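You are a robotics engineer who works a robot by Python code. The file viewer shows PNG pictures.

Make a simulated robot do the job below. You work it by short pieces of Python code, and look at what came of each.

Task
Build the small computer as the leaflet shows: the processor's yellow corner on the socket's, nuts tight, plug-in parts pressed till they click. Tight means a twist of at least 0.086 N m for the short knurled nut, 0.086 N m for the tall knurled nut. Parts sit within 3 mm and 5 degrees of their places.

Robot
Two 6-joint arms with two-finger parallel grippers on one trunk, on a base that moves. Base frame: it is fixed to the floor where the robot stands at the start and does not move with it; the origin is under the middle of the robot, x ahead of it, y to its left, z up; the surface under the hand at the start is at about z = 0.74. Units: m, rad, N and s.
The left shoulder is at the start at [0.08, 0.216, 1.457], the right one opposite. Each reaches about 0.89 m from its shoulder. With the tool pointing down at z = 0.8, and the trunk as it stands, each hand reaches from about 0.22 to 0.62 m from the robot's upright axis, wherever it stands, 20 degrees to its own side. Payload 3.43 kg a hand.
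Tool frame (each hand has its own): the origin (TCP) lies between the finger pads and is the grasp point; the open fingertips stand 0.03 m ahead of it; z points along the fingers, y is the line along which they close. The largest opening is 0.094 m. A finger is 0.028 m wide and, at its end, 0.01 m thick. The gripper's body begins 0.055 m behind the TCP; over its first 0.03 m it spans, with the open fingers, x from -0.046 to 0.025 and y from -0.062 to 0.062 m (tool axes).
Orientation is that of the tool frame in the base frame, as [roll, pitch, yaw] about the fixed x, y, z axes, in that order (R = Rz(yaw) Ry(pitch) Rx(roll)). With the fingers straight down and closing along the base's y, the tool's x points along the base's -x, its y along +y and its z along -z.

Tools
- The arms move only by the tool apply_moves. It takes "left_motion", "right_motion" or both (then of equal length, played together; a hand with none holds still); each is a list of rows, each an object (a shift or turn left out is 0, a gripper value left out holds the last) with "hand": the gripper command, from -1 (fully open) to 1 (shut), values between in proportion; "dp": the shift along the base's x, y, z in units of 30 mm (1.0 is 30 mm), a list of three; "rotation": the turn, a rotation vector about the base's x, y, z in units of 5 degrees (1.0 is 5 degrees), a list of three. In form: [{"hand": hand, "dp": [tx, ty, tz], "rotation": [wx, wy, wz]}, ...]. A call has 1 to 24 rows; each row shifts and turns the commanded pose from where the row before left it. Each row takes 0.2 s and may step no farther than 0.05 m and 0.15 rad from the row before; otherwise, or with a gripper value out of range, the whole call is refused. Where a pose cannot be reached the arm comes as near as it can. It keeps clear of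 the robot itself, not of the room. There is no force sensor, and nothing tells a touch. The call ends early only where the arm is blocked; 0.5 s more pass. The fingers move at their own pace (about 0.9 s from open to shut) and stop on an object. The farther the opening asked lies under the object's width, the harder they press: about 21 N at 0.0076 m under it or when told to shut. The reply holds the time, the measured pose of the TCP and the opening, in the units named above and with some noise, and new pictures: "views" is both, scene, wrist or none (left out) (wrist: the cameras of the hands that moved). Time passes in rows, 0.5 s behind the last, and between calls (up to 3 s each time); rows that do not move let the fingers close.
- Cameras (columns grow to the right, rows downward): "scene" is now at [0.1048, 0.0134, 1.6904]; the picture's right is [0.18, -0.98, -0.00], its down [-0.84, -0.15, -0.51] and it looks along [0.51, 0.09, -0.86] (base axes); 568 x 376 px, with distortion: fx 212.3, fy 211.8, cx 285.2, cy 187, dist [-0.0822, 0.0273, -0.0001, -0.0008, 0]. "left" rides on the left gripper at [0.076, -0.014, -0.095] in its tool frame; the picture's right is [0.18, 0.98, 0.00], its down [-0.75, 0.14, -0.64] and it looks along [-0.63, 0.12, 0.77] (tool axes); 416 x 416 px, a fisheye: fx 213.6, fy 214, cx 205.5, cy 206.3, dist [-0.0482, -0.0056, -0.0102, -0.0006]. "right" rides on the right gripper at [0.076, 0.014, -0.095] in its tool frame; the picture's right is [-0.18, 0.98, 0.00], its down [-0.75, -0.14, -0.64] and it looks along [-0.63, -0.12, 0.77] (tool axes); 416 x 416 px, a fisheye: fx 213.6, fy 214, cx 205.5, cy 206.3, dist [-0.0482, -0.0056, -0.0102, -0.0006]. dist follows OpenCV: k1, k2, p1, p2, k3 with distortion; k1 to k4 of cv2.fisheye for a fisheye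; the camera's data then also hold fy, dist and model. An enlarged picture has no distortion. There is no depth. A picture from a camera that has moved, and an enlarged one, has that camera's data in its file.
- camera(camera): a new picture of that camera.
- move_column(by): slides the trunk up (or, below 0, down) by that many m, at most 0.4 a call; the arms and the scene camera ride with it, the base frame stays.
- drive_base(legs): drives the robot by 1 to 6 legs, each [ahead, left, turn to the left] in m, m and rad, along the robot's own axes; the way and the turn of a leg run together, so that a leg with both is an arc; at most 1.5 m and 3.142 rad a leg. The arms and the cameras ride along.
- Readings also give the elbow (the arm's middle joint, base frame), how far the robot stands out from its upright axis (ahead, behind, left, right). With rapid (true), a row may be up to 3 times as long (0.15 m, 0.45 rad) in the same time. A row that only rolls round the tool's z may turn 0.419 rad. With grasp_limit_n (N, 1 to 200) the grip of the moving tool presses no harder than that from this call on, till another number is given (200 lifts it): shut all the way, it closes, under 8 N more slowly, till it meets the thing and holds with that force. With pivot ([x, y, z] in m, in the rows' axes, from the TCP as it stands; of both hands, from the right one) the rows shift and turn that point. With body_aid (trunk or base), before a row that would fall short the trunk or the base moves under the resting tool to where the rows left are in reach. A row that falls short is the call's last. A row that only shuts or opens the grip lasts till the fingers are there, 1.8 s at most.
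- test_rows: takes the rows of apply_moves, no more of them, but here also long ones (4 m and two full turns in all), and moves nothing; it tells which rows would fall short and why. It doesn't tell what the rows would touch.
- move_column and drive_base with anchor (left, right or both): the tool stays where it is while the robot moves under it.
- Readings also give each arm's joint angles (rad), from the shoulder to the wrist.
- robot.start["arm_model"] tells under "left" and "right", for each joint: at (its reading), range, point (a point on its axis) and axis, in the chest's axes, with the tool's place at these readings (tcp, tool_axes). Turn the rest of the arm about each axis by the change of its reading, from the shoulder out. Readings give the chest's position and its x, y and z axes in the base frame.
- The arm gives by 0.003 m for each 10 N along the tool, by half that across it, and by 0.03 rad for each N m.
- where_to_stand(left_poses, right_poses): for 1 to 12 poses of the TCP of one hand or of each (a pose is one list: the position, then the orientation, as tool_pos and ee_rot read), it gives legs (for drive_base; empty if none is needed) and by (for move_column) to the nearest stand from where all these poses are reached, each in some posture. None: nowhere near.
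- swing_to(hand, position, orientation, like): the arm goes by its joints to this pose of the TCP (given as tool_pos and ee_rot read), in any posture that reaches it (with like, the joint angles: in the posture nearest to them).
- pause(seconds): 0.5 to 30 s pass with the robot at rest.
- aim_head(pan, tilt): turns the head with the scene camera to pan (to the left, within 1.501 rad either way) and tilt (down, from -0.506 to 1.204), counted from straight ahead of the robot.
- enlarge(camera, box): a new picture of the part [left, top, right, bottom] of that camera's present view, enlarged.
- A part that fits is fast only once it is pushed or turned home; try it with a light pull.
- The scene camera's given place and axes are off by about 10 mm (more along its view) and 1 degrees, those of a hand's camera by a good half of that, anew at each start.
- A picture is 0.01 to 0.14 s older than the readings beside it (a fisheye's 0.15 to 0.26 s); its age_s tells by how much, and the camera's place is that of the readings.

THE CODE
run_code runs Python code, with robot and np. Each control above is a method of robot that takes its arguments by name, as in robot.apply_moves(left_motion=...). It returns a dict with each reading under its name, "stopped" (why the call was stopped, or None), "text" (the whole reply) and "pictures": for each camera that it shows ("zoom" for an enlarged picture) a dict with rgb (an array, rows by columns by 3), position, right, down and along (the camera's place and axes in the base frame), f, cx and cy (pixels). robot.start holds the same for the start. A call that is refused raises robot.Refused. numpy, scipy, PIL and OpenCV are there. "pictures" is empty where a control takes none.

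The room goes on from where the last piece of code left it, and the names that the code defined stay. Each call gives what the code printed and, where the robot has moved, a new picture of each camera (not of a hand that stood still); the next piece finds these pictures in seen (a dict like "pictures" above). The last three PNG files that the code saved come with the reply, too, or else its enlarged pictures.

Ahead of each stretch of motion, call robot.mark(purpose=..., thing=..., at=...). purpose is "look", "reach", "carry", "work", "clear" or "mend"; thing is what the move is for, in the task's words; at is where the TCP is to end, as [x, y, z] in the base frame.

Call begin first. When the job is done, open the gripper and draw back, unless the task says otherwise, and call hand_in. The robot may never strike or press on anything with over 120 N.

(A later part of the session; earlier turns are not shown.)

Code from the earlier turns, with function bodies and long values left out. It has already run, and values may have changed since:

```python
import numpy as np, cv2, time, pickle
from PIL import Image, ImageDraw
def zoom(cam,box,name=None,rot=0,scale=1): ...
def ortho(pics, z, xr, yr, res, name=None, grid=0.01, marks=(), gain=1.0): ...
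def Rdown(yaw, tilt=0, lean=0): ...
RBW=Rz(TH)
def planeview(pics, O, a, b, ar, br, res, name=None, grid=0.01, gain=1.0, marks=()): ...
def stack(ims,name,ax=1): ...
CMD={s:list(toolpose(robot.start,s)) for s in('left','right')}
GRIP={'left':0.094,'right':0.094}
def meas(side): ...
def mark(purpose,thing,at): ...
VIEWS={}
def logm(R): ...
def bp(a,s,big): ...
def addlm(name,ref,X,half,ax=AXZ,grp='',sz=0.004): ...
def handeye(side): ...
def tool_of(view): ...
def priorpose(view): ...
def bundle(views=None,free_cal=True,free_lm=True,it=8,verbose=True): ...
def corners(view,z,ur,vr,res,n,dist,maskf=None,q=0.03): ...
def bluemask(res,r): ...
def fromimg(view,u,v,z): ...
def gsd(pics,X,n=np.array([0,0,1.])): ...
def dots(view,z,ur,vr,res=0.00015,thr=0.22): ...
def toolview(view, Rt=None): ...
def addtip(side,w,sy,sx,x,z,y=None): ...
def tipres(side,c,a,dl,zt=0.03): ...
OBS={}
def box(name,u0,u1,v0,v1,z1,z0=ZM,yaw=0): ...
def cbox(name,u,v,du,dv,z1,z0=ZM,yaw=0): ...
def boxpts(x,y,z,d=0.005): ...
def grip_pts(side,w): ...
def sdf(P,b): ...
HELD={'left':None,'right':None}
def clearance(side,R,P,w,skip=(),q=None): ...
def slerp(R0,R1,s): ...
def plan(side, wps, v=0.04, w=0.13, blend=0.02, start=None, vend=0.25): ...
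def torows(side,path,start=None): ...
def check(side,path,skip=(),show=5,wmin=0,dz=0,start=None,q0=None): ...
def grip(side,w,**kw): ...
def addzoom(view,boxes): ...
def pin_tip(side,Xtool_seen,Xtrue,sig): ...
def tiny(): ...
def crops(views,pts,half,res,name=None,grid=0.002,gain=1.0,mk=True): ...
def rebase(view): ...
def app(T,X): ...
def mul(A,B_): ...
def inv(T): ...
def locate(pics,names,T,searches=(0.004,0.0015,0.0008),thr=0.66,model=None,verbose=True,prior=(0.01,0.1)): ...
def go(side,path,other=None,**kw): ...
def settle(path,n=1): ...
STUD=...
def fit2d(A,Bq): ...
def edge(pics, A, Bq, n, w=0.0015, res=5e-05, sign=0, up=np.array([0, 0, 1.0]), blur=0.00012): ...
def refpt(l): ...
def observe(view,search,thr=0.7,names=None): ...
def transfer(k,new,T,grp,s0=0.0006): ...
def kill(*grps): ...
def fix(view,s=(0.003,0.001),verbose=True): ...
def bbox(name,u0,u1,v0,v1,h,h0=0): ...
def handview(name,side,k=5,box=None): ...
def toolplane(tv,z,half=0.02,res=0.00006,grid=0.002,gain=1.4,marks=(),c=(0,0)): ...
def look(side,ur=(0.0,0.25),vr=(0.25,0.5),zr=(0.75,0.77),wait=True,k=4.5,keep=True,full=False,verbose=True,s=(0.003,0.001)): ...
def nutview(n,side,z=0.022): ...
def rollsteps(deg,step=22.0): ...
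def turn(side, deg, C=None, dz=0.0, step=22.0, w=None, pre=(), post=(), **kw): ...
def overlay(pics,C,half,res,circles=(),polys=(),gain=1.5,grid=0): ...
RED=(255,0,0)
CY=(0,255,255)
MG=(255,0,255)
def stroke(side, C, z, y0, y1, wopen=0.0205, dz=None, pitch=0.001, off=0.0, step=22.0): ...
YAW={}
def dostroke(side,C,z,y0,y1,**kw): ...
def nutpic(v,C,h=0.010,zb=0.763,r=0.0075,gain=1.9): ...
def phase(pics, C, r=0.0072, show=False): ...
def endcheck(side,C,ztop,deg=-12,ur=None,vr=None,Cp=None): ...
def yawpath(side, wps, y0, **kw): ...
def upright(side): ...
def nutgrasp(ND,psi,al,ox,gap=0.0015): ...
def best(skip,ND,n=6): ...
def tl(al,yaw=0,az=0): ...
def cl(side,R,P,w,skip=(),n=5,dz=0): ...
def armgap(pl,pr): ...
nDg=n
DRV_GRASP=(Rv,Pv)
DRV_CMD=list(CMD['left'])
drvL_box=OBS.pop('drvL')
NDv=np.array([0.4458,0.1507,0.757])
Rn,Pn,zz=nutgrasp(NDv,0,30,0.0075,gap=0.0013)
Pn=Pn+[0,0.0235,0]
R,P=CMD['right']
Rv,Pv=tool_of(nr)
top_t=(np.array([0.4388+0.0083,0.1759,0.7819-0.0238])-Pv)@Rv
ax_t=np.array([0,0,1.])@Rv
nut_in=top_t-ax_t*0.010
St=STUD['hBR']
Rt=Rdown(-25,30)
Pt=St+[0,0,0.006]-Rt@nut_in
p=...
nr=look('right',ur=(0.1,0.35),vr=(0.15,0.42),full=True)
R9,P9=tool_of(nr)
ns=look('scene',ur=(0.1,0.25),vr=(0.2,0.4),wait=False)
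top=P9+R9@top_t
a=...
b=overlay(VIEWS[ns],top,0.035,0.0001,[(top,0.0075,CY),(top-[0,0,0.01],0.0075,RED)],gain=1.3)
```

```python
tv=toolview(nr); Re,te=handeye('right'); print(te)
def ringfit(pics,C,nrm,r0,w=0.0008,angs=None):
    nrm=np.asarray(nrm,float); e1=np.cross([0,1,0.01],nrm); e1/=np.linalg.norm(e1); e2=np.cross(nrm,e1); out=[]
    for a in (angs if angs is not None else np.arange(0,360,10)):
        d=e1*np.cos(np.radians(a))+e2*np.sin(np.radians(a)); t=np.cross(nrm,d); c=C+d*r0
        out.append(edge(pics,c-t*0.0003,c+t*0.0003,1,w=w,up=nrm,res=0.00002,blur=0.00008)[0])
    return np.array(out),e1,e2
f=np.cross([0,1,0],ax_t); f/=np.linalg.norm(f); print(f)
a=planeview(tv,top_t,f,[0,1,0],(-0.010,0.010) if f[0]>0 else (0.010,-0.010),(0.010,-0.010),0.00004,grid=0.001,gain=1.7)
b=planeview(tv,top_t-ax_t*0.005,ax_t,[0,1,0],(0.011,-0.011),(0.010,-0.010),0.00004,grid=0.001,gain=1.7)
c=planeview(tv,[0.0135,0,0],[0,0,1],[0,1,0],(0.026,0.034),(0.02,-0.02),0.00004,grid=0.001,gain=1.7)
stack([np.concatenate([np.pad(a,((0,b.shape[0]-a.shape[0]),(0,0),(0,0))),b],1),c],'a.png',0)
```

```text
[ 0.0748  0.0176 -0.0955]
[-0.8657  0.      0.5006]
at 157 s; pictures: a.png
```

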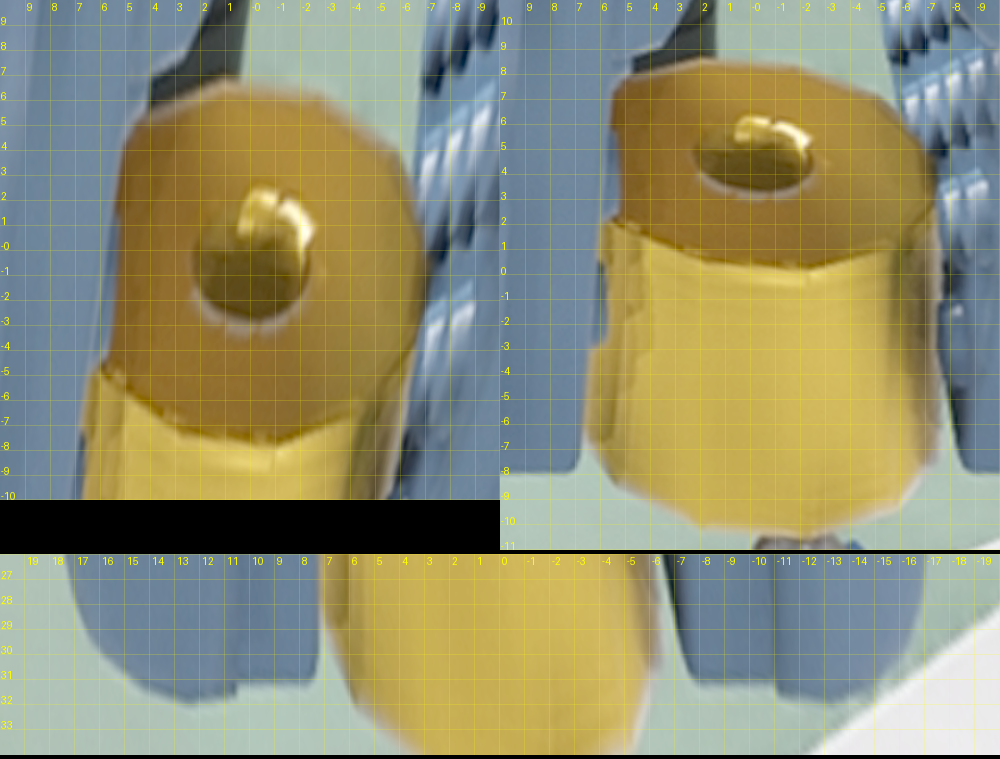

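```python
rebase(nr); top_t=top_t-0.0004*f+[0,-0.00015,0]; nut_in=top_t-ax_t*0.010
Rt=CMD['right'][0]; Pt=St+[0,0,0.0025]-Rt@nut_in
go('right',plan('right',[dict(P=Pt,v=0.004)]))
nr=look('right',ur=(0.1,0.3),vr=(0.2,0.42)); R9,P9=tool_of(nr); err=P9+R9@nut_in-St; print('nut - stud',err*1000)
if np.linalg.norm(err[:2])<0.0009:
    R,P=CMD['right']; Pt=P-np.r_[err[:2]*0.6,err[2]+0.0045]
    go('right',plan('right',[dict(P=Pt+[0,0,0.0055],v=0.003,b=0.0003),dict(P=Pt,v=0.003)]))
    nr=look('right',ur=(0.1,0.3),vr=(0.2,0.42)); R9,P9=tool_of(nr); err=P9+R9@nut_in-St; print('nut - stud',err*1000)
top=P9+R9@top_t
Image.fromarray(overlay(VIEWS[nr],top-[0.004,-0.003,0.005],0.024,0.00008,[(top,0.0075,CY),(top-[0,0,0.01],0.0075,RED),(St,0.001,MG)],gain=1.5)).save('a.png')
```

```text
rebase right P [176.4 295.4 810.2] ypr [-24.91  30.21   0.08] shift mm [ 0.5  2.4 -0.6] deg [-0.03 -0.22  0.13]
right P=[177.  292.4 808.1] ypr=[-24.89  30.19   0.09] w=13.3 | meas-cmd mm [ 0.7 -0.5  0.8] deg [0.02 0.01 0.02] | q=[-0.71  0.15  0.    1.58 -0.48 -1.49  1.12]
R48 n 7 inl 7 med mm 0.03 vs reading [-0.4  0.2 -1.5  0.2  0.3 -0.8] sd [0.1  0.11 0.14]
R48 P [176.3 292.1 807. ] ypr [-24.9   30.24   0.04] vis-cmd [ 0.12 -0.82 -0.24] [-0.04 -0.01 -0.01]
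nut - stud [ 0.1279 -0.8513  2.2609]
right P=[176.  291.2 802.6] ypr=[-24.89  30.19  -0.03] w=13.3 | meas-cmd mm [-0.1 -2.3  2.1] deg [-0.08  0.06 -0.04] | q=[-0.71  0.15  0.    1.56 -0.48 -1.48  1.13]
R49 n 8 inl 8 med mm 0.03 vs reading [ 0.   1.  -1.4  0.2  0.3 -0.5] sd [0.09 0.1  0.13]
R49 P [176.5 292.7 801. ] ypr [-24.94  30.2    0.11] vis-cmd [ 0.35 -0.76  0.47] [ 0.03 -0.   -0.01]
nut - stud [ 0.2705 -0.2302 -3.7953]
at 161 s; pictures: scene, right, a.png
```

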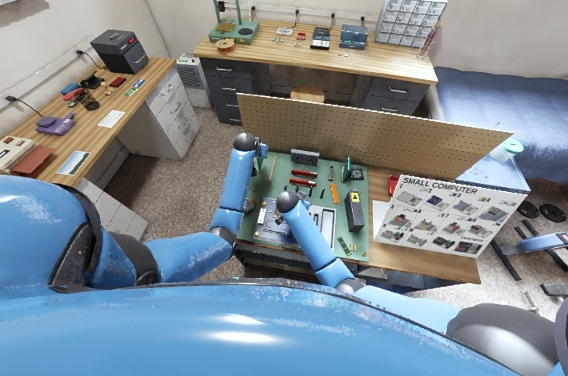

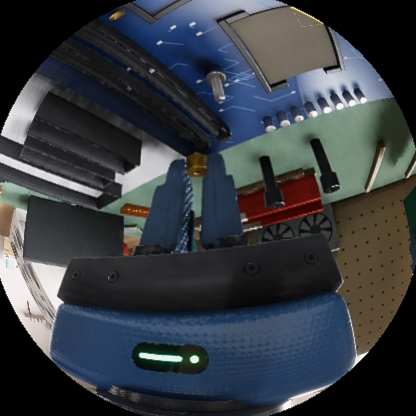

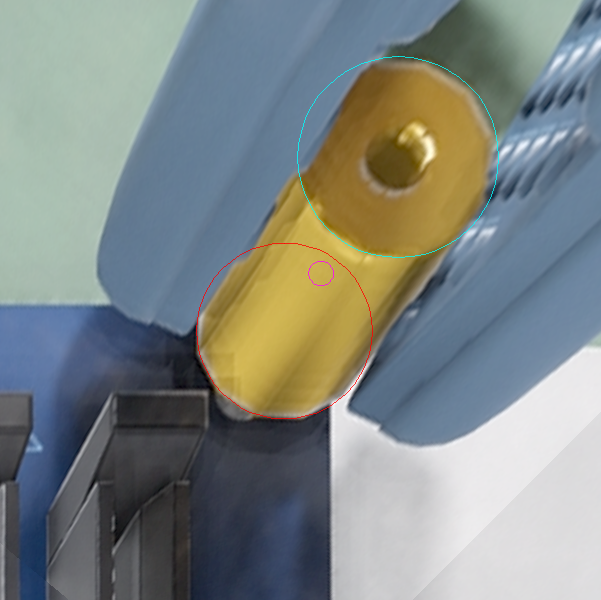

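```python
r1=crops([nr,'L8','S9'],[[0.178,0.298,0.7715]],0.016,0.00008,grid=0.002,gain=1.7,mk=False)
r2=crops(['L36','L8','S9'],[[0.035,0.298,0.7715]],0.016,0.00008,grid=0.002,gain=1.7,mk=False)
stack([np.concatenate(r1,1),np.concatenate(r2,1)],'a.png',0)
print(OBS['slotR'][0]-OBS['slotR'][1],OBS['slotR'][0]+OBS['slotR'][1])
```

```text
[0.0363 0.2993 0.763 ] [0.1763 0.3073 0.7718]
at 161 s; pictures: a.png
```

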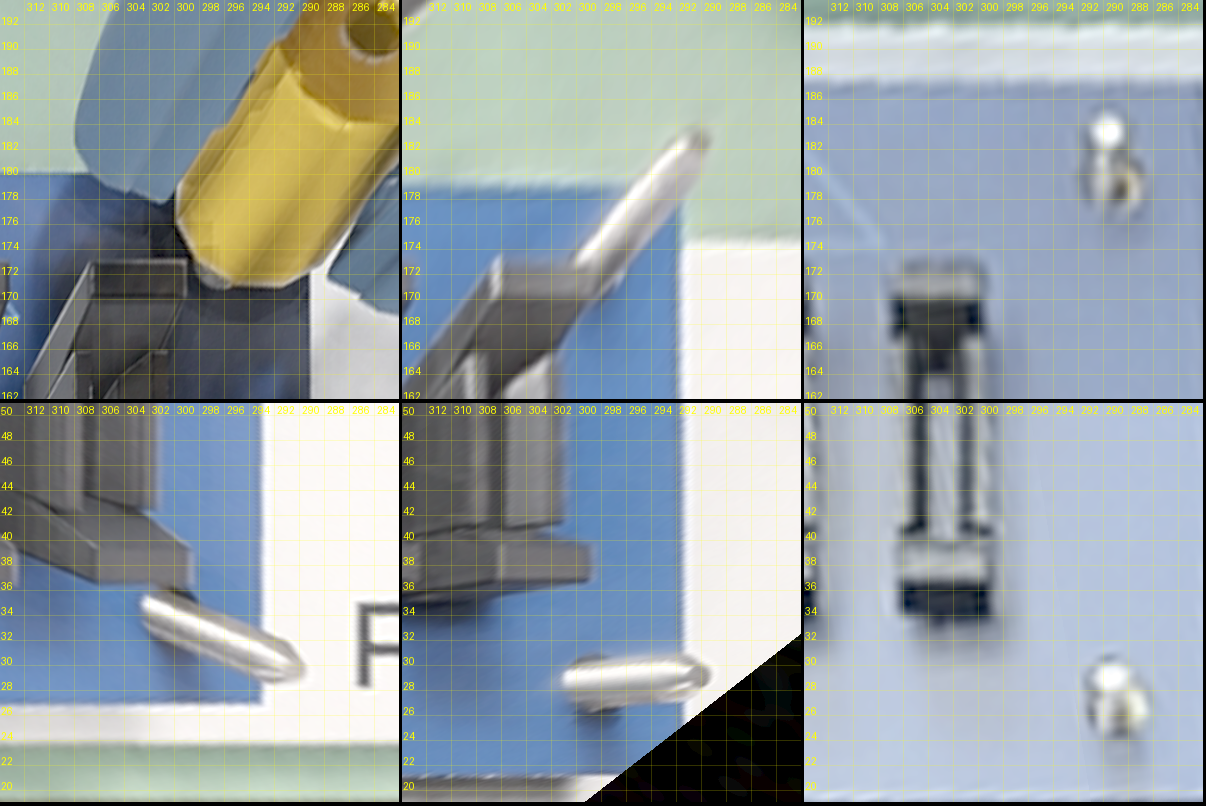

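```python
box('slotR',0.0367,0.1732,0.2997,0.3073,0.7718,0.763); box('slotL',0.0367,0.1732,0.3137,0.3213,0.7718,0.763)
def yawrange(side,C,z,off,w,margin,skip,ys=np.arange(-200,240,3.)):
    ok=[]
    for y in ys:
        Rr=Rdown(y); Pp=np.r_[C[:2],z]-Rr[:,0]*off; c=clearance(side,Rr,Pp,w,skip=skip); ok.append(min(c.values())>margin)
    runs=[];s=None
    for y,o in zip(ys,ok):
        if o and s is None: s=y
        if not o and s is not None: runs.append((s,y-3)); s=None
    if s is not None: runs.append((s,ys[-1]))
    return runs
HELD['right']=None
for k in('hBR','hFR'):
    for off in(0.009,0.0105,-0.0105):
        print(k,off,yawrange('right',STUD[k],0.797,off,0.019,0.0013,['stud'+k,'board']))
```

```text
hBR 0.009 [(np.float64(-98.0), np.float64(-89.0)), (np.float64(-23.0), np.float64(10.0))]
hBR 0.0105 [(np.float64(-92.0), np.float64(-92.0)), (np.float64(-23.0), np.float64(16.0))]
hBR -0.0105 [(np.float64(-200.0), np.float64(-164.0)), (np.float64(88.0), np.float64(88.0)), (np.float64(157.0), np.float64(196.0))]
hFR 0.009 [(np.float64(-182.0), np.float64(-155.0)), (np.float64(-92.0), np.float64(-80.0)), (np.float64(178.0), np.float64(205.0))]
hFR 0.0105 [(np.float64(-188.0), np.float64(-155.0)), (np.float64(-86.0), np.float64(-86.0)), (np.float64(172.0), np.float64(205.0))]
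hFR -0.0105 [(np.float64(-8.0), np.float64(25.0)), (np.float64(94.0), np.float64(94.0))]
at 161 s; pictures: none, as the robot has not moved
```

```python
ims=[ortho(VIEWS[v],0.7675,(0.015,0.2),(0.135,0.275),0.00031,grid=0.01,gain=1.6) for v in('L1','R0','S9')]
stack(ims,'a.png')
```

```text
at 161 s; pictures: a.png
```

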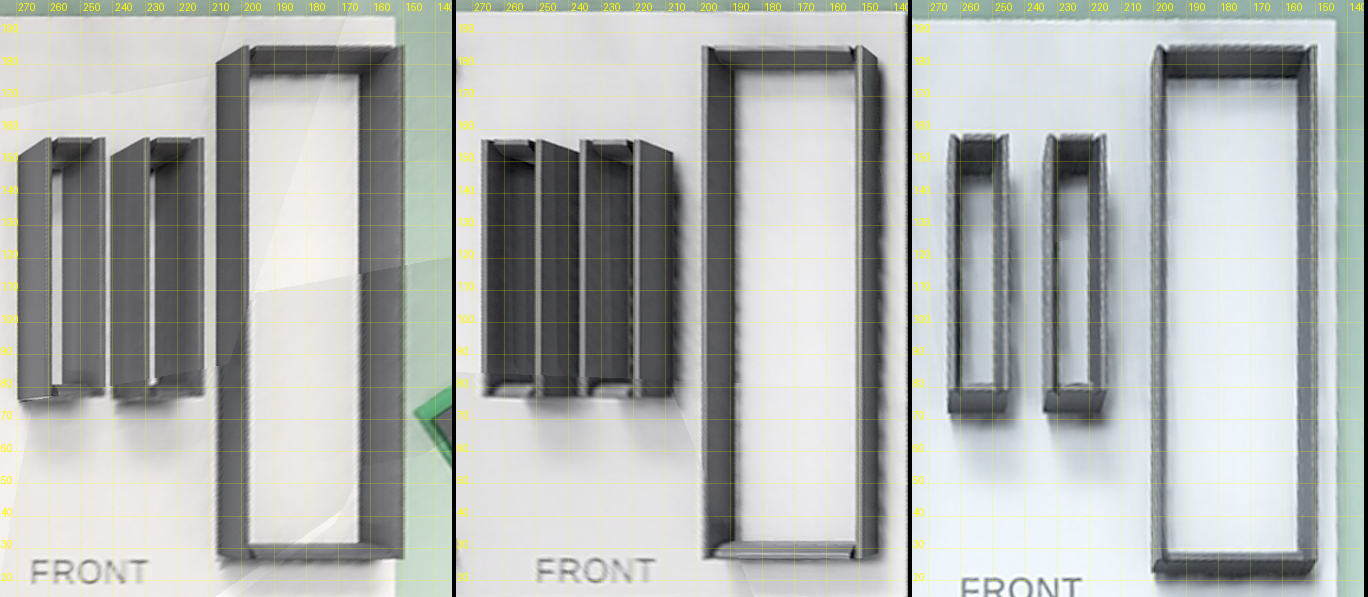

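```python
del OBS['frames']; box('frL',0.0765,0.1562,0.2452,0.2632,0.7735); box('frR',0.0765,0.1562,0.2152,0.2332,0.7735); box('frP',0.0265,0.186,0.1495,0.1995,0.7672)
for k,off in(('hBR',0.009),('hBR',0.0105),('hFR',-0.009),('hFR',-0.0105)):
    print(k,off,[(int(a),int(b)) for a,b in yawrange('right',STUD[k],0.797,off,0.019,0.0015,['stud'+k,'board'],np.arange(-140,140,3.))])
OFF=0.010; Cs=St.copy()
R,P=CMD['right']; GRIP['right']=0.021
def at(y,z,off): Rr=Rdown(y); return dict(P=np.r_[Cs[:2],z]-Rr[:,0]*off,R=Rr)
p=[(P,R,0.021)]+plan('right',[dict(P=at(-10,0.804,OFF)['P']+[-0.002,0.001,0],R=Rdown(-12,14),b=0.01),dict(at(8,0.7985,OFF),w=0.020)],w=0.12,v=0.01)
cbox('nBR',*St[:2],0.0135,0.0135,0.777)
check('right',p,skip=['studhBR'])
```

```text
hBR 0.009 [(-101, 10)]
hBR 0.0105 [(-104, 13)]
hFR -0.009 [(-2, 100)]
hFR -0.0105 [(-8, 103)]
rows 10 unreached [] q end [-0.48  0.34  0.    1.36  0.   -1.7   0.35] min q4 1.36 min q6 -1.70
 clear: ['f-/nBR 0.6@3', 'f+/nBR 2.1@0', 'f+/slotR 3.7@9', 'f-/board 4.5@0', 'f+/board 4.5@0']
at 161 s; pictures: none, as the robot has not moved
```

```python
del OBS['nBR']
mark('work','short knurled nut',at(10,0.7985,OFF)['P'])
p=[(P,R,0.021)]+plan('right',[dict(P=at(-10,0.804,OFF)['P']+[-0.002,0.001,0],R=Rdown(-12,14),b=0.01),dict(at(10,0.7985,OFF),w=0.021)],w=0.12,v=0.01)
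go('right',p); YAW['right']=10
nr=look('right',ur=(0.08,0.3),vr=(0.2,0.42),full=True); R9,P9=tool_of(nr); print('stud in tool',(St-P9)@R9*1000)
stack([nutpic(nr,St),overlay(VIEWS[nr],np.r_[St[:2],0.7758],0.011,0.00006,[(np.r_[St[:2],0.7758],0.0003,RED)],gain=1.9)],'a.png')
```

```text
right P=[194.9 289.8 799.1] ypr=[ 9.95 -0.29  0.03] w=21.4 | meas-cmd mm [ 1.6 -1.4  0.6] deg [-0.02  0.29 -0.05] | q=[-0.48  0.35  0.    1.36  0.   -1.71  0.31]
scene [ -1.45   1.33 -16.29  -4.23  10.2   -5.69] +- [0.59 0.64 0.59 0.69 0.66 0.64]
left [ 0.33  4.2   2.79 -0.24  1.77  6.57] +- [0.12 0.15 0.15 0.38 0.55 0.58]
right [ 3.89  0.4   0.07 -1.43  3.39 -8.83] +- [0.18 0.23 0.21 0.74 0.74 0.72]
R49 n 8 inl 8 med mm 0.02 vs reading [-0.   0.9 -1.1  0.2  0.2 -0.3] sd [0.14 0.15 0.17]
R50 n 18 inl 18 med mm 0.02 vs reading [ 0.5 -0.2 -0.  -0.7  0.   0.3] sd [0.18 0.15 0.16]
R50 P [194.4 289.9 799. ] ypr [10.   -0.3  -0.06] vis-cmd [ 1.16 -1.3   0.52] [-0.11  0.28  0.  ]
stud in tool [10.7701  1.5111 28.0796]
at 164 s; pictures: scene, right, a.png
```

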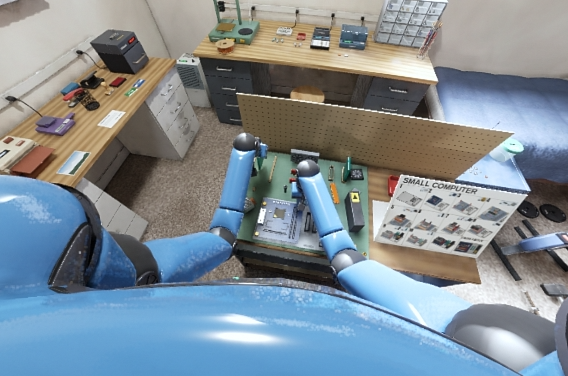

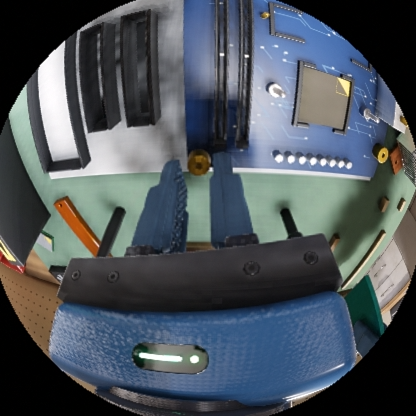

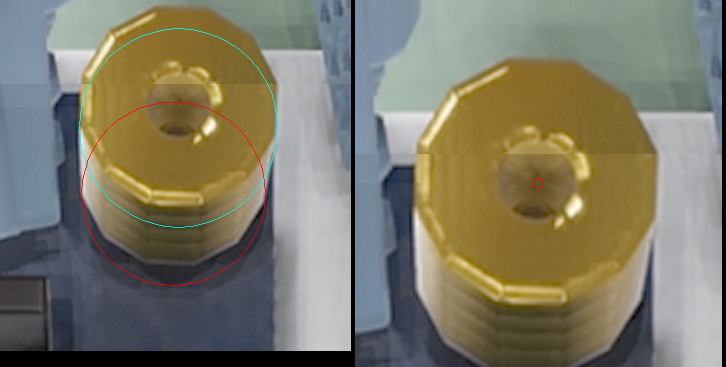

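```python
rebase(nr)
a0=at(10,0.7982,OFF)
go('right',[(a0['P'],a0['R'],0.021),(a0['P'],a0['R'],0.0)])
a,b=stroke('right',Cs,0.7975,10,-101,off=OFF,pitch=0.0007) if False else (None,None)
b=[(at(10+x,0.7982-0.0009*min(1,(i+1)/2),OFF)['P'],Rdown(10+x),0.0) for i,x in enumerate(np.cumsum(rollsteps(-111)))]
check('right',b,wmin=0.0145,skip=['studhBR'])
try: go('right',b); YAW['right']=-101; FAST=True
except robot.Refused as ex: print('refused',ex); FAST=False
if FAST:
    nr=look('right',ur=(0.1,0.28),vr=(0.22,0.42)); R9,P9=tool_of(nr); print('stud in tool',(St-P9)@R9*1000)
    stack([nutpic(nr,St),overlay(VIEWS[nr],np.r_[St[:2],0.7758],0.011,0.00006,[(np.r_[St[:2],0.7758],0.0003,RED)],gain=1.9)],'a.png')
else: tiny()
```

```text
rebase right P [194.4 289.9 799. ] ypr [10.   -0.3  -0.06] shift mm [ 1.2 -1.3  0.5] deg [-0.11  0.28  0.  ]
right P=[191.4 290.2 798.4] ypr=[ 9.95  0.06 -0.15] w=13.7 | meas-cmd mm [-1.9 -1.1  0.2] deg [-0.14 -0.08 -0.05] | q=[-0.49  0.34  0.    1.37 -0.   -1.71  0.31]
rows 7 unreached [] q end [-0.47  0.3   0.    1.43  0.   -1.72  2.24] min q4 1.36 min q6 -1.72
 clear: ['f-/slotR 3.0@6', 'f+/slotR 4.3@0', 'f+/board 4.3@1', 'f-/board 4.3@1', 'f-/frL 8.3@6']
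refused row 2 steps farther than a row can; nothing moved
at 165 s; pictures: scene, right, t.png
```

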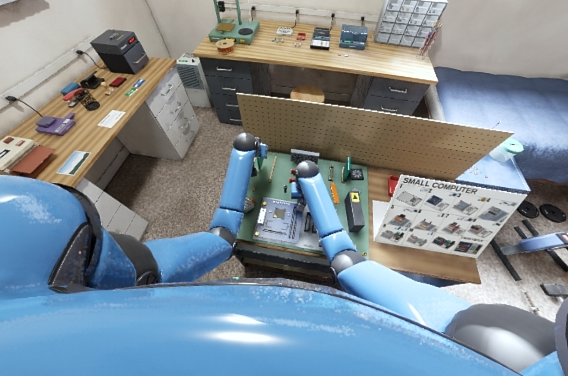

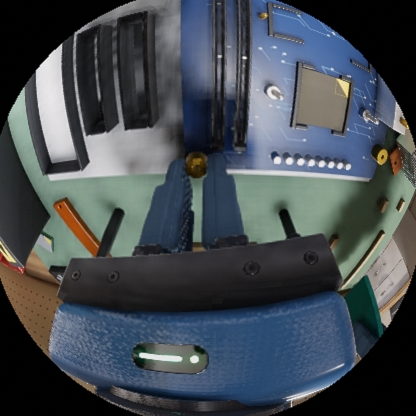

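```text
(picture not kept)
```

```python
bad={'hand':1.0,'dp':[9,0,0],'rotation':[0,0,0]}
rows=[{'hand':1.0,'dp':[d/30,0,0],'rotation':[0,0,-3.0]} for d in(1.9,2.1,2.4,2.6,2.9,3.1,3.4,3.8)]+[bad]
try: robot.apply_moves(right_motion=rows)
except robot.Refused as ex: print(ex)
R,P=CMD['right']; pv=[float(x) for x in RBW@(R[:,0]*OFF)]
rows=[{'hand':1.0,'dp':[0,0,0],'rotation':[0,0,-d/5]} for d in(10,12,14,16,18,20,22)]+[bad]
try: robot.apply_moves(right_motion=rows,pivot=pv)
except robot.Refused as ex: print(ex)
tiny()
```

```text
row 2 steps farther than a row can; nothing moved
row 2 steps farther than a row can; nothing moved
at 165 s; pictures: scene, t.png
```

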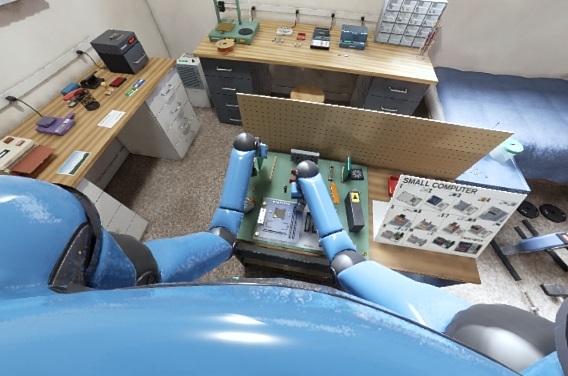

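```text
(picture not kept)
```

```python
lib=r'''
def esteps(deg,step):
    N=2
    while (N-2+1.45)*step<abs(deg): N+=1
    s=np.r_[0.75,np.ones(N-2),0.7]; return s/s.sum()*deg
def epose(C,y,z,off): Rr=Rdown(y); return np.r_[C[:2],z]-Rr[:,0]*off,Rr
def eturn(side,C,y1,dz,off,z=None):
    y0=YAW[side]; z=CMD[side][1][2] if z is None else z; st=np.degrees(0.00193/abs(off))
    return [epose(C,y0+x,z+dz*x/(y1-y0),off)+(0.0,) for x in np.cumsum(esteps(y1-y0,st))]
def estroke(side,C,z,y0,y1,off,wopen=0.019,pitch=0.0007):
    R,P=CMD[side]; ya=YAW[side]; st=np.degrees(0.00190/abs(off)); path=[(P,R,wopen)]; d0=P-epose(C,ya,z,off)[0]; a=np.cumsum(esteps(y0-ya,st))
    for i,x in enumerate(a):
        Pp,Rr=epose(C,ya+x,z,off); path.append((Pp+d0*(1-(i+1)/len(a)),Rr,wopen))
    path.append((path[-1][0],path[-1][1],0.0)); YAW[side]=y0
    path+=eturn(side,C,y1,pitch*(y1-y0)/360,off,z); r=go(side,path); YAW[side]=y1; return r
def nutshot(v,C,z): X=np.r_[C[:2],z]; return overlay(VIEWS[v],X,0.011,0.00006,[(X,0.0003,RED)],gain=1.9)
'''
open('lib18.py','w').write(lib); exec(lib)
go('right',eturn('right',Cs,-101,-0.0009,OFF)); YAW['right']=-101
nr=look('right',ur=(0.1,0.28),vr=(0.22,0.42)); R9,P9=tool_of(nr); print('stud in tool',(St-P9)@R9*1000,phase(VIEWS['R50'],np.r_[St[:2],0.776]),phase(VIEWS[nr],np.r_[St[:2],0.776]))
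stack([nutpic(nr,St),nutshot(nr,St,0.7758)],'a.png')
```

```text
right P=[180.8 280.9 798.5] ypr=[-101.27   -0.11    0.21] w=13.6 | meas-cmd mm [-0.6  1.3  1.2] deg [ 0.07 -0.22 -0.27] | q=[-0.48  0.3   0.    1.43  0.   -1.72  2.25]
R51 n 24 inl 24 med mm 0.06 vs reading [ 0.2 -0.8  0.1  0.8 -0.3 -0.9] sd [0.1  0.12 0.11]
R51 P [181.8 280.3 798.1] ypr [-101.31   -0.13    0.13] vis-cmd [0.27 0.65 0.81] [ 0.11 -0.15 -0.31]
stud in tool [ 9.2446 -0.2511 27.127 ] (np.float32(28.173737), np.float32(0.37988356)) (np.float32(8.9102335), np.float32(0.14412263))
at 168 s; pictures: scene, right, a.png
```

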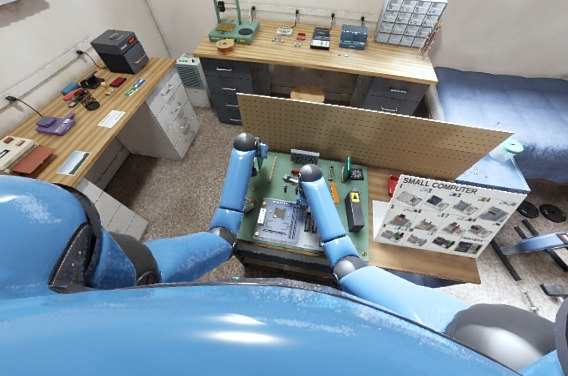

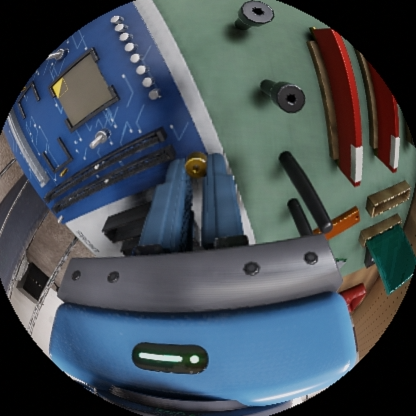

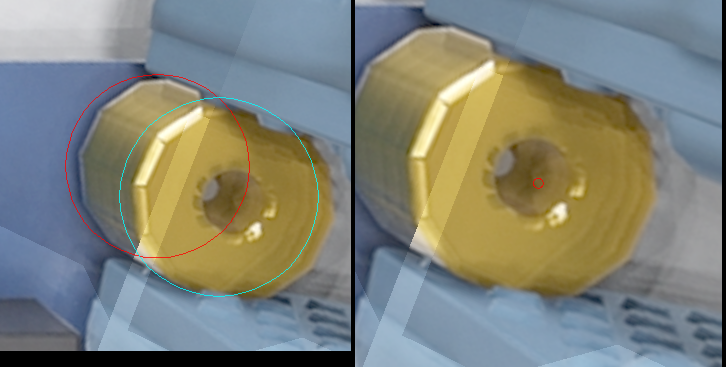

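```python
for i in range(6):
    r=estroke('right',Cs,0.7975-0.0002*i,9,-100,OFF)
    if r.get('stopped'): break
nr=look('right',ur=(0.1,0.28),vr=(0.22,0.42)); R9,P9=tool_of(nr); print('stud in tool',(St-P9)@R9*1000,phase(VIEWS[nr],np.r_[St[:2],0.7745]))
stack([nutpic(nr,St),nutshot(nr,St,0.7745)],'a.png')
```

```text
right P=[179.7 280.4 797.4] ypr=[-100.24    0.06   -0.21] w=13.3 | meas-cmd mm [-2.   0.7  0.1] deg [-0.02  0.21 -0.24] | q=[-0.48  0.3   0.    1.43  0.   -1.73  2.22]
right P=[179.7 280.4 797.8] ypr=[-100.12   -0.      0.15] w=14.3 | meas-cmd mm [-2.   0.7  0.7] deg [-0.03 -0.15 -0.12] | q=[-0.48  0.3   0.    1.43  0.   -1.72  2.22]
right P=[181.2 280.7 797.6] ypr=[-100.12   -0.11    0.15] w=13.2 | meas-cmd mm [-0.5  1.   0.7] deg [ 0.09 -0.17 -0.12] | q=[-0.48  0.3   0.    1.43  0.   -1.72  2.22]
right P=[181.1 280.6 797.4] ypr=[-100.41    0.06    0.03] w=14.1 | meas-cmd mm [-0.6  0.9  0.7] deg [-0.06 -0.02 -0.41] | q=[-0.48  0.3   0.    1.43  0.   -1.73  2.23]
right P=[181.  280.3 797.4] ypr=[-100.35    0.34   -0.03] w=13.1 | meas-cmd mm [-0.6  0.6  0.9] deg [-0.33  0.09 -0.35] | q=[-0.48  0.3   0.    1.43 -0.   -1.73  2.23]
right P=[181.5 278.5 797.6] ypr=[-100.24    0.06   -0.15] w=13.1 | meas-cmd mm [-0.2 -1.1  1.3] deg [-0.03  0.16 -0.24] | q=[-0.48  0.3   0.    1.43  0.   -1.73  2.22]
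R52 n 23 inl 23 med mm 0.05 vs reading [ 0.4 -0.  -0.1  0.5  0.2 -0.4] sd [0.1  0.11 0.11]
R52 P [181.8 279.1 797.3] ypr [-100.16    0.12   -0.16] vis-cmd [ 0.14 -0.59  1.04] [-0.09  0.18 -0.16]
stud in tool [10.6106 -0.194  26.3102] (np.float32(24.665272), np.float32(0.5055239))
at 206 s; pictures: scene, a.png
```

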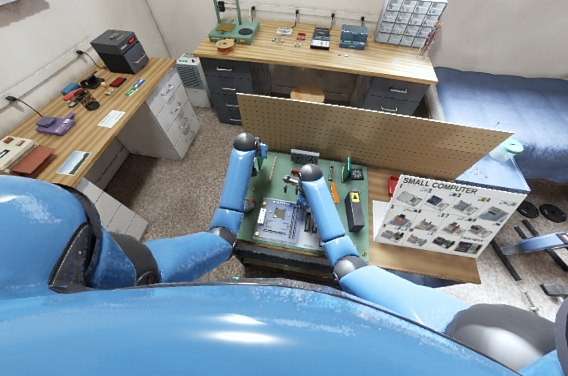

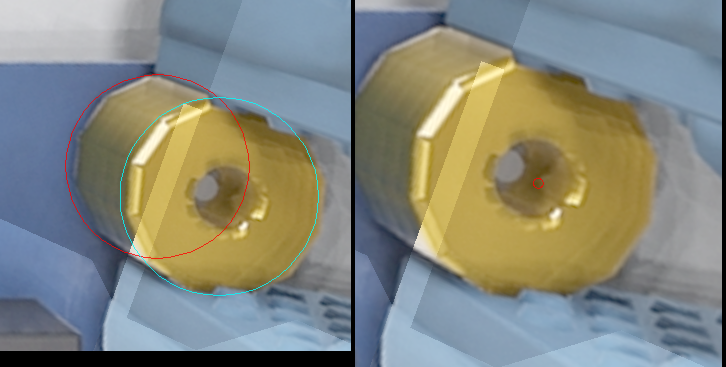

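```python
def echeck(side,C,S,off,ztop=0.773,deg=-12):
    ur=(S[0]-0.08,S[0]+0.08); vr=(S[1]-0.04,S[1]+0.11)
    n0=look(side,ur,vr,verbose=False); y1=YAW[side]+deg; go(side,eturn(side,C,y1,0.0,off)); YAW[side]=y1; n1=look(side,ur,vr,verbose=False)
    X=np.r_[S[:2],ztop]; p0,p1=phase(VIEWS[n0],X),phase(VIEWS[n1],X); t=(p1[0]-p0[0]+22)%30-22
    print('facet phase',np.round(p0,2),np.round(p1,2),'turned %.1f of %.1f'%(t,deg))
    stack([nutshot(v,S,ztop) for v in(n0,n1)],'a.png'); return t,n1
for i in range(6):
    r=estroke('right',Cs,0.7966-0.0002*i,9,-100 if i<5 else -88,OFF)
    if r.get('stopped'): break
t,nr=echeck('right',Cs,St,OFF)
```

```text
right P=[181.5 278.9 797.3] ypr=[-100.01    0.29   -0.03] w=14.1 | meas-cmd mm [-0.1 -0.7  0.9] deg [-0.28  0.08 -0.01] | q=[-0.48  0.3   0.    1.43 -0.   -1.73  2.22]
right P=[181.  279.9 797.3] ypr=[-100.29   -0.29   -0.03] w=12.9 | meas-cmd mm [-0.7  0.2  1.1] deg [ 0.29 -0.02 -0.29] | q=[-0.47  0.3   0.    1.43  0.   -1.73  2.22]
right P=[180.8 280.1 798.1] ypr=[-100.12   -0.23    0.15] w=13.7 | meas-cmd mm [-0.9  0.5  2.1] deg [ 0.2  -0.19 -0.12] | q=[-0.47  0.29  0.    1.44  0.   -1.73  2.22]
right P=[180.3 278.9 798.8] ypr=[-100.18    0.11   -0.26] w=13.2 | meas-cmd mm [-1.3 -0.8  3. ] deg [-0.07  0.28 -0.18] | q=[-0.47  0.3   0.    1.43  0.   -1.73  2.22]
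right P=[180.5 279.2 798.8] ypr=[-100.01   -0.     -0.26] w=14.0 | meas-cmd mm [-1.2 -0.5  3.2] deg [ 0.05  0.26 -0.01] | q=[-0.47  0.3   0.    1.43  0.   -1.73  2.22]
right P=[183.1 278.8 798. ] ypr=[-88.26   0.11  -0.03] w=14.0 | meas-cmd mm [-0.7 -0.7  2.6] deg [-0.12  0.03 -0.26] | q=[-0.47  0.3   0.    1.43 -0.   -1.73  2.01]
R53 P [183.9 278.9 798.1] ypr [-88.25   0.12   0.07] vis-cmd [ 0.16 -0.56  2.73] [-0.12 -0.07 -0.25]
right P=[181.6 279.8 798.6] ypr=[-99.89  -0.06   0.15] w=13.8 | meas-cmd mm [-0.1  0.2  3.2] deg [ 0.03 -0.16  0.11] | q=[-0.47  0.29  0.    1.44  0.   -1.73  2.22]
R54 P [181.7 279.1 798.1] ypr [-99.97  -0.08   0.14] vis-cmd [ 0.06 -0.6   2.69] [ 0.05 -0.15  0.03]
facet phase [5.76 0.56] [23.95  0.51] turned -11.8 of -12.0
at 247 s; pictures: scene, a.png
```

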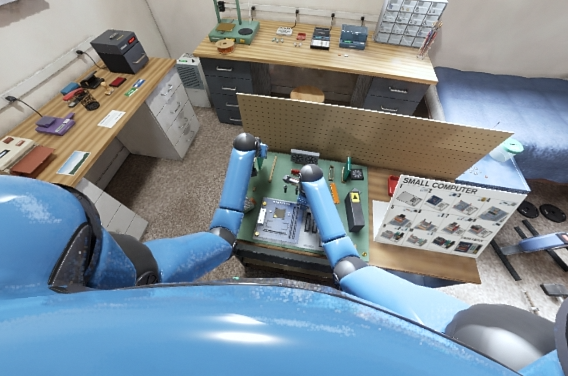

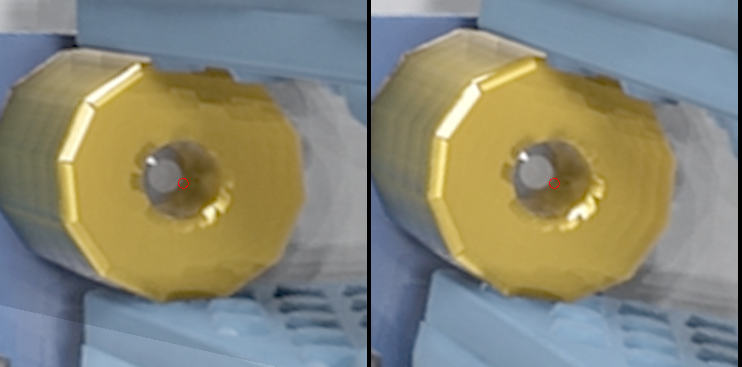

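```python
r=estroke('right',Cs,0.7954,9,-88,OFF,pitch=0.0003)
t,nr=echeck('right',Cs,St,OFF)
```

```text
right P=[183.  278.5 799. ] ypr=[-88.09   0.11   0.15] w=13.3 | meas-cmd mm [-0.8 -1.   3.7] deg [-0.11 -0.15 -0.09] | q=[-0.47  0.3   0.    1.43 -0.   -1.72  2.01]
R55 P [183.9 278.  797.9] ypr [-88.15   0.13   0.21] vis-cmd [ 0.14 -1.53  2.63] [-0.12 -0.21 -0.15]
right P=[181.  277.8 798.7] ypr=[-99.78   0.4   -0.09] w=13.3 | meas-cmd mm [-0.7 -1.8  3.4] deg [-0.38  0.16  0.22] | q=[-0.48  0.3   0.    1.43 -0.   -1.73  2.22]
R56 P [181.6 277.7 798.1] ypr [-99.91   0.48  -0.  ] vis-cmd [-0.06 -1.93  2.76] [-0.47  0.08  0.09]
facet phase [8.87 0.57] [5.8  0.57] turned -3.1 of -12.0
at 255 s; pictures: scene, a.png
```

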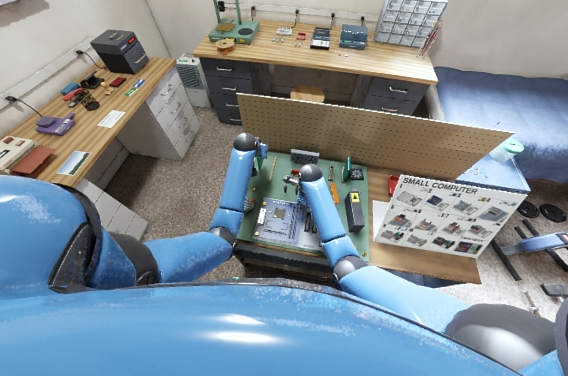

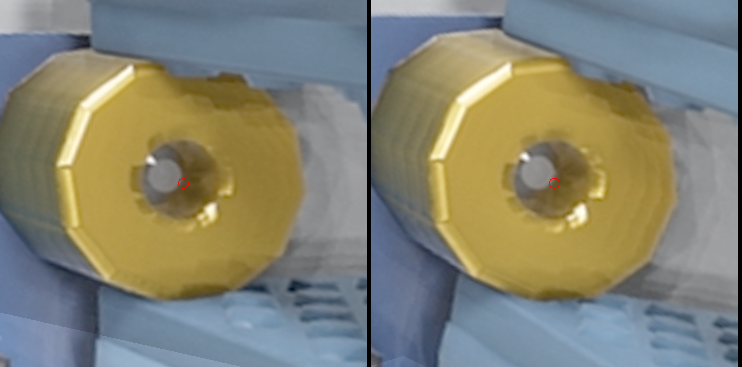

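```python
rebase(nr); OF2=0.007
print([(int(a),int(b)) for a,b in yawrange('right',St,0.796,OF2,0.019,0.0015,['studhBR','board'],np.arange(-120,30,3.))])
R,P=CMD['right']
p=[(P,R,0.019)]+[epose(St,y,z,o)+(0.019,) for y,z,o in[(-92,0.7976,0.0108),(-84,0.7972,0.0098),(-76,0.7968,0.009),(-68,0.7964,0.0082),(-60,0.796,0.0076),(-52,0.796,OF2),(-44,0.796,OF2),(-36,0.796,OF2),(-30,0.796,OF2)]]
check('right',p,skip=['studhBR']); p.append(p[-1][:2]+(0.0,)); YAW['right']=-30
p+=eturn('right',St,-68,0,OF2,0.796); go('right',p); YAW['right']=-68
t,nr=echeck('right',St,St,OF2)
```

```text
rebase right P [181.6 277.7 798.1] ypr [-99.91   0.48  -0.  ] shift mm [-0.1 -1.9  2.8] deg [-0.47  0.08  0.09]
[(-93, 3)]
rows 10 unreached [] q end [-0.48  0.33  0.    1.38  0.   -1.71  1.  ] min q4 1.38 min q6 -1.73
 clear: ['f+/board 3.0@5', 'f-/board 3.0@5', 'f-/slotR 5.1@0', 'f-/frL 5.4@0', 'f+/slotR 8.9@9']
right P=[185.1 283.8 796.6] ypr=[-68.21  -0.17   0.09] w=13.9 | meas-cmd mm [-0.9  0.8  0.6] deg [ 0.19 -0.02 -0.21] | q=[-0.48  0.31  0.    1.4   0.   -1.71  1.67]
R57 P [185.9 283.7 795.8] ypr [-68.22  -0.1    0.02] vis-cmd [-0.08  0.65 -0.15] [ 0.1   0.02 -0.22]
right P=[184.  283.5 797.2] ypr=[-79.9   -0.17  -0.02] w=13.8 | meas-cmd mm [-0.6  0.9  1.2] deg [0.17 0.05 0.1 ] | q=[-0.48  0.31  0.    1.41  0.   -1.71  1.88]
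R58 P [184.6 284.1 795.8] ypr [-80.14  -0.16  -0.09] vis-cmd [-0.01  1.47 -0.19] [ 0.14  0.11 -0.14]
facet phase [4.3  0.35] [3.43 0.38] turned -0.9 of -12.0
at 262 s; pictures: scene, right, a.png
```

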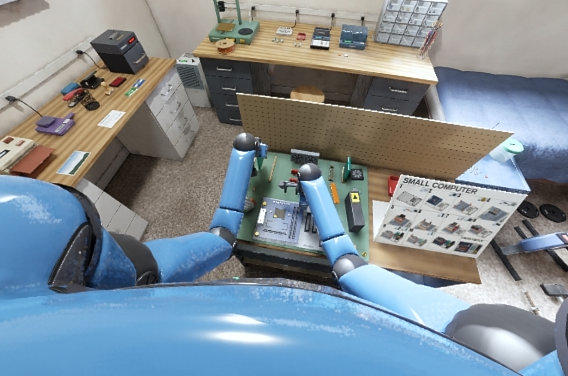

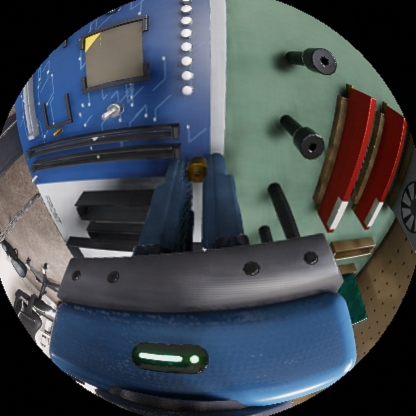

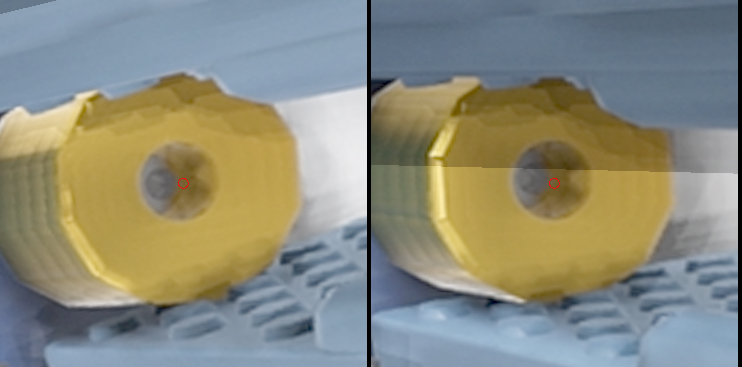

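```python
rebase(nr); cbox('nBR',*St[:2],0.0135,0.0135,0.7735); del OBS['studhBR']
NA=np.array([0.0245,0.0205,0.757]); cbox('nutA',*NA[:2],0.0135,0.0135,0.757); box('blk3',0.031,0.056,0.051,0.078,0.757)
R,P=CMD['right']; Pg,Rg=epose(NA,25,0.7795,-0.009); GRIP['right']=0.021
pr=[(P,R,0.021)]+settle(plan('right',[dict(P=P+[0,0,0.04],R=Rdown(-72),v=0.02,b=0.012),dict(P=[0.06,0.17,0.838],R=Rdown(-15),w=0.024,b=0.04),dict(P=Pg+[0,0.004,0.052],R=Rg,b=0.02),dict(P=Pg+[0,0,0.018],v=0.018)],w=0.14))
check('right',pr)
Rd0,Pd0=DRV_CMD
pl=[(CMD['left'][1],CMD['left'][0],0.0)]*7+settle(plan('left',[dict(P=Pd0+[-0.032,0.02,0.062],R=Rd0,b=0.02),dict(P=Pd0+[0,0,0.04],b=0.008),dict(P=Pd0+[0,0,0.024],v=0.012)],v=0.035))
check('left',pl,wmin=0.0136); armgap(pl,pr)
```

```text
rebase right P [184.6 284.1 795.8] ypr [-80.14  -0.16  -0.09] shift mm [-0.   1.5 -0.2] deg [ 0.14  0.11 -0.14]
rows 20 unreached [] q end [ 0.21 -0.29  0.    2.08 -0.   -1.79 -0.64] min q4 1.40 min q6 -1.94
 clear: ['f-/nBR 2.5@0', 'f-/board 2.8@0', 'f+/nBR 2.9@1', 'f+/board 3.0@0', 'f-/slotR 3.5@0']
rows 22 unreached [] q end [-0.59  0.75  0.    0.76 -0.36 -1.04  0.69] min q4 0.76 min q6 -1.33
 clear: ['held/restL 8.8@20', 'held/ramB 19.9@11', 'held/gpu 21.0@15', 'held/ramF 23.5@11', 'held/table 23.8@20']
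arm gap 65 mm at row 2
at 262 s; pictures: none, as the robot has not moved
```

```python
mark('reach','short knurled nut',Pg)
go('right',pr,other=pl); YAW['right']=25
nr=look('right',ur=(-0.01,0.2),vr=(-0.01,0.25),zr=(0.75,0.78))
nl=look('left',ur=(0.25,0.46),vr=(0.03,0.37),zr=(0.75,0.80),wait=False)
Rv,Pv=tool_of(nl); print('left now - at grasp',(Pv-DRV_GRASP[1])*1000,np.degrees(logm(Rv@DRV_GRASP[0].T)))
def toolcmp(va,vb,O,a,b,ar,br,res):
    return [planeview(toolview(v),O,a,b,ar,br,res,grid=0.005,gain=1.5) for v in(va,vb)]
Rg_,Pg_=DRV_GRASP; O=(np.array([0.3485,0.1755,0.747])-Pg_)@Rg_
ims=toolcmp(nDg,nl,O,np.array([0,0,1.])@Rg_,np.array([0,1.,0])@Rg_,(0.06,-0.01),(0.015,-0.015),0.00015)
stack(crops([nr],[NA],0.014,0.00006,grid=0.002)+ims,'a.png')
```

```text
right P=[ 15.3  15.1 796.2] ypr=[24.74 -0.06  0.09] w=23.8 | meas-cmd mm [-1.1 -1.6 -1.3] deg [ 0.06  0.09 -0.26] | q=[ 0.22 -0.29  0.    2.08  0.   -1.79 -0.65]
left P=[374.6 174.8 855.6] ypr=[-0.14 33.06 -0.44] w=13.6 | meas-cmd mm [ 1.6 -0.7 -0.4] deg [-0.36 -0.06 -0.38] | q=[-0.58  0.74  0.    0.76 -0.35 -1.03  0.68]
R59 n 3 inl 3 med mm 0.01 vs reading [ 0.  -0.2 -0.3 -0.2  0.  -0.1] sd [0.31 0.52 0.37]
R59 P [ 14.7  15.2 796.5] ypr [24.79  0.04  0.08] vis-cmd [-1.6  -1.45 -1.03] [ 0.09  0.   -0.21]
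L60 n 6 inl 6 med mm 0.07 vs reading [-0.2  0.2 -0.1  0.1  0.1  0.1] sd [0.17 0.23 0.16]
L60 P [373.7 175.8 855.6] ypr [-0.12 33.06 -0.29] vis-cmd [ 0.7   0.27 -0.37] [-0.25 -0.06 -0.28]
left now - at grasp [ 0.1907 -0.2277 23.4859] [ 0.0752 -0.0158 -0.3942]
at 267 s; pictures: scene, right, left, a.png
```

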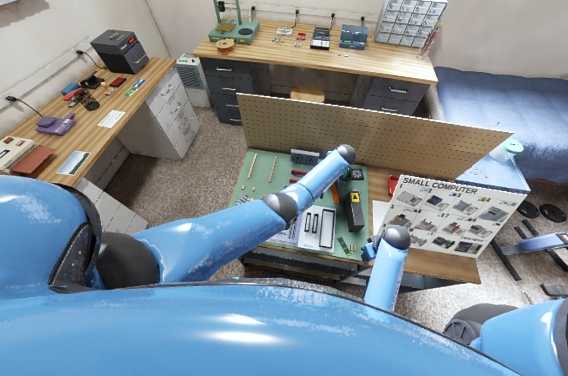

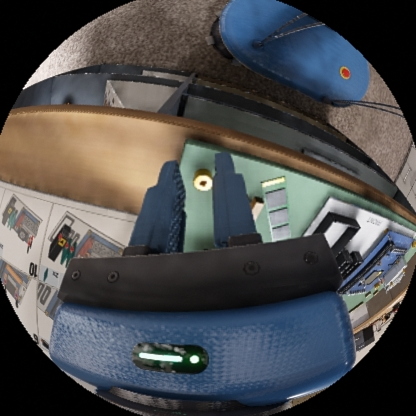

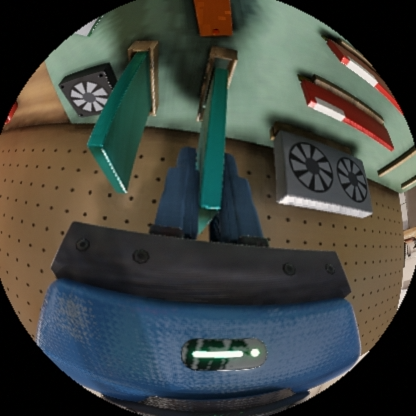

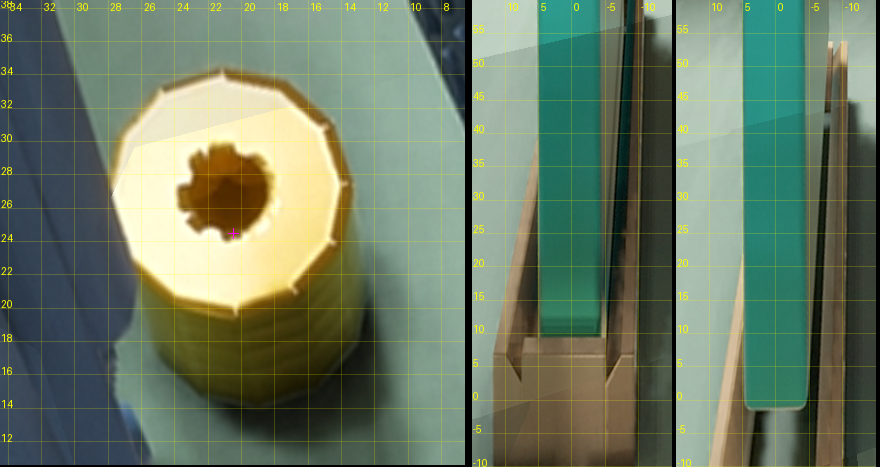

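```python
rebase(nr); rebase(nl); NA=np.array([0.027,0.0208,0.757]); cbox('nutA',*NA[:2],0.0135,0.0135,0.757)
Pg,Rg=epose(NA,25,0.7795,-0.0085)
pr=plan('right',[dict(P=Pg+[0,0,0.009],R=Rg,v=0.008,b=0.003),dict(P=Pg,v=0.006)])
R,P=CMD['left']; Pe=DRV_GRASP[1]+[0,0,0.0002]
pl=plan('left',[dict(P=Pe+[0,0,0.016],R=slerp(R,DRV_GRASP[0],0.6),v=0.007,b=0.002),dict(P=Pe,v=0.006)])
mark('carry','drive (back into its rest)',Pe)
go('right',pr,other=pl)
print('left z vs grasp',(meas('left')[1]-DRV_GRASP[1])*1000)
go('right',[(Pg,Rg,0.0)],other=[(Pe,CMD['left'][0],0.03)]); HELD['left']=None; OBS['drvL']=drvL_box; del OBS['nutA']
nr=look('right',ur=(-0.01,0.2),vr=(-0.01,0.25),zr=(0.75,0.78))
nl=look('left',ur=(0.25,0.46),vr=(0.03,0.37),zr=(0.75,0.85),wait=False)
H=handview('h','right'); zt=tool_of(nr)[1][2]-0.757; print(zt)
stack([toolplane(H,zt,half=0.012,res=0.00005,c=(-0.007,0)),ortho(VIEWS[nl],0.762,(0.32,0.38),(0.15,0.20),0.00013,grid=0.01)],'a.png')
```

```text
rebase right P [ 14.7  15.2 796.5] ypr [24.79  0.04  0.08] shift mm [-1.6 -1.5 -1. ] deg [ 0.09  0.   -0.21]
rebase left P [373.7 175.8 855.6] ypr [-0.12 33.06 -0.29] shift mm [ 0.7  0.3 -0.4] deg [-0.25 -0.06 -0.28]
right P=[ 19.6  17.9 778.4] ypr=[24.74 -0.06  0.09] w=23.8 | meas-cmd mm [ 0.4  0.7 -1.1] deg [ 0.06  0.09 -0.26] | q=[ 0.21 -0.28  0.    2.02  0.   -1.74 -0.64]
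left P=[373.5 176.  832.1] ypr=[ 0.32 33.06 -0.15] w=13.6 | meas-cmd mm [-0.   0.  -0.2] deg [ 0.17 -0.    0.28] | q=[-0.58  0.78  0.    0.62 -0.38 -0.94  0.74]
left z vs grasp [-0.0446  0.0147 -0.0441]
right P=[ 19.9  17.8 778.1] ypr=[25.31 -0.06  0.09] w=13.9 | meas-cmd mm [ 0.6  0.6 -1.4] deg [0.06 0.09 0.31] | q=[ 0.21 -0.28  0.    2.02  0.   -1.74 -0.65]
left P=[373.8 175.9 831.9] ypr=[ 0.32 33.06 -0.26] w=30.6 | meas-cmd mm [ 0.3 -0.1 -0.4] deg [ 0.07 -0.01  0.22] | q=[-0.58  0.78  0.    0.62 -0.38 -0.94  0.74]
R61 n 3 inl 3 med mm 0.02 vs reading [ 0.2  0.   0.2  0.2 -0.1 -0.1] sd [0.31 0.53 0.35]
R61 P [ 20.   17.4 779. ] ypr [25.27  0.02  0.14] vis-cmd [ 0.73  0.16 -0.51] [0.14 0.04 0.27]
L62 n 5 inl 5 med mm 0.18 vs reading [ 0.6 -0.3  0.3 -0.1 -0.4 -0.1] sd [0.16 0.23 0.16]
L62 P [373.8 175.8 832.4] ypr [ 0.36 33.09 -0.22] vis-cmd [ 0.29 -0.2   0.03] [ 0.11 -0.04  0.28]
0.02198713392457141
at 270 s; pictures: scene, right, left, a.png
```

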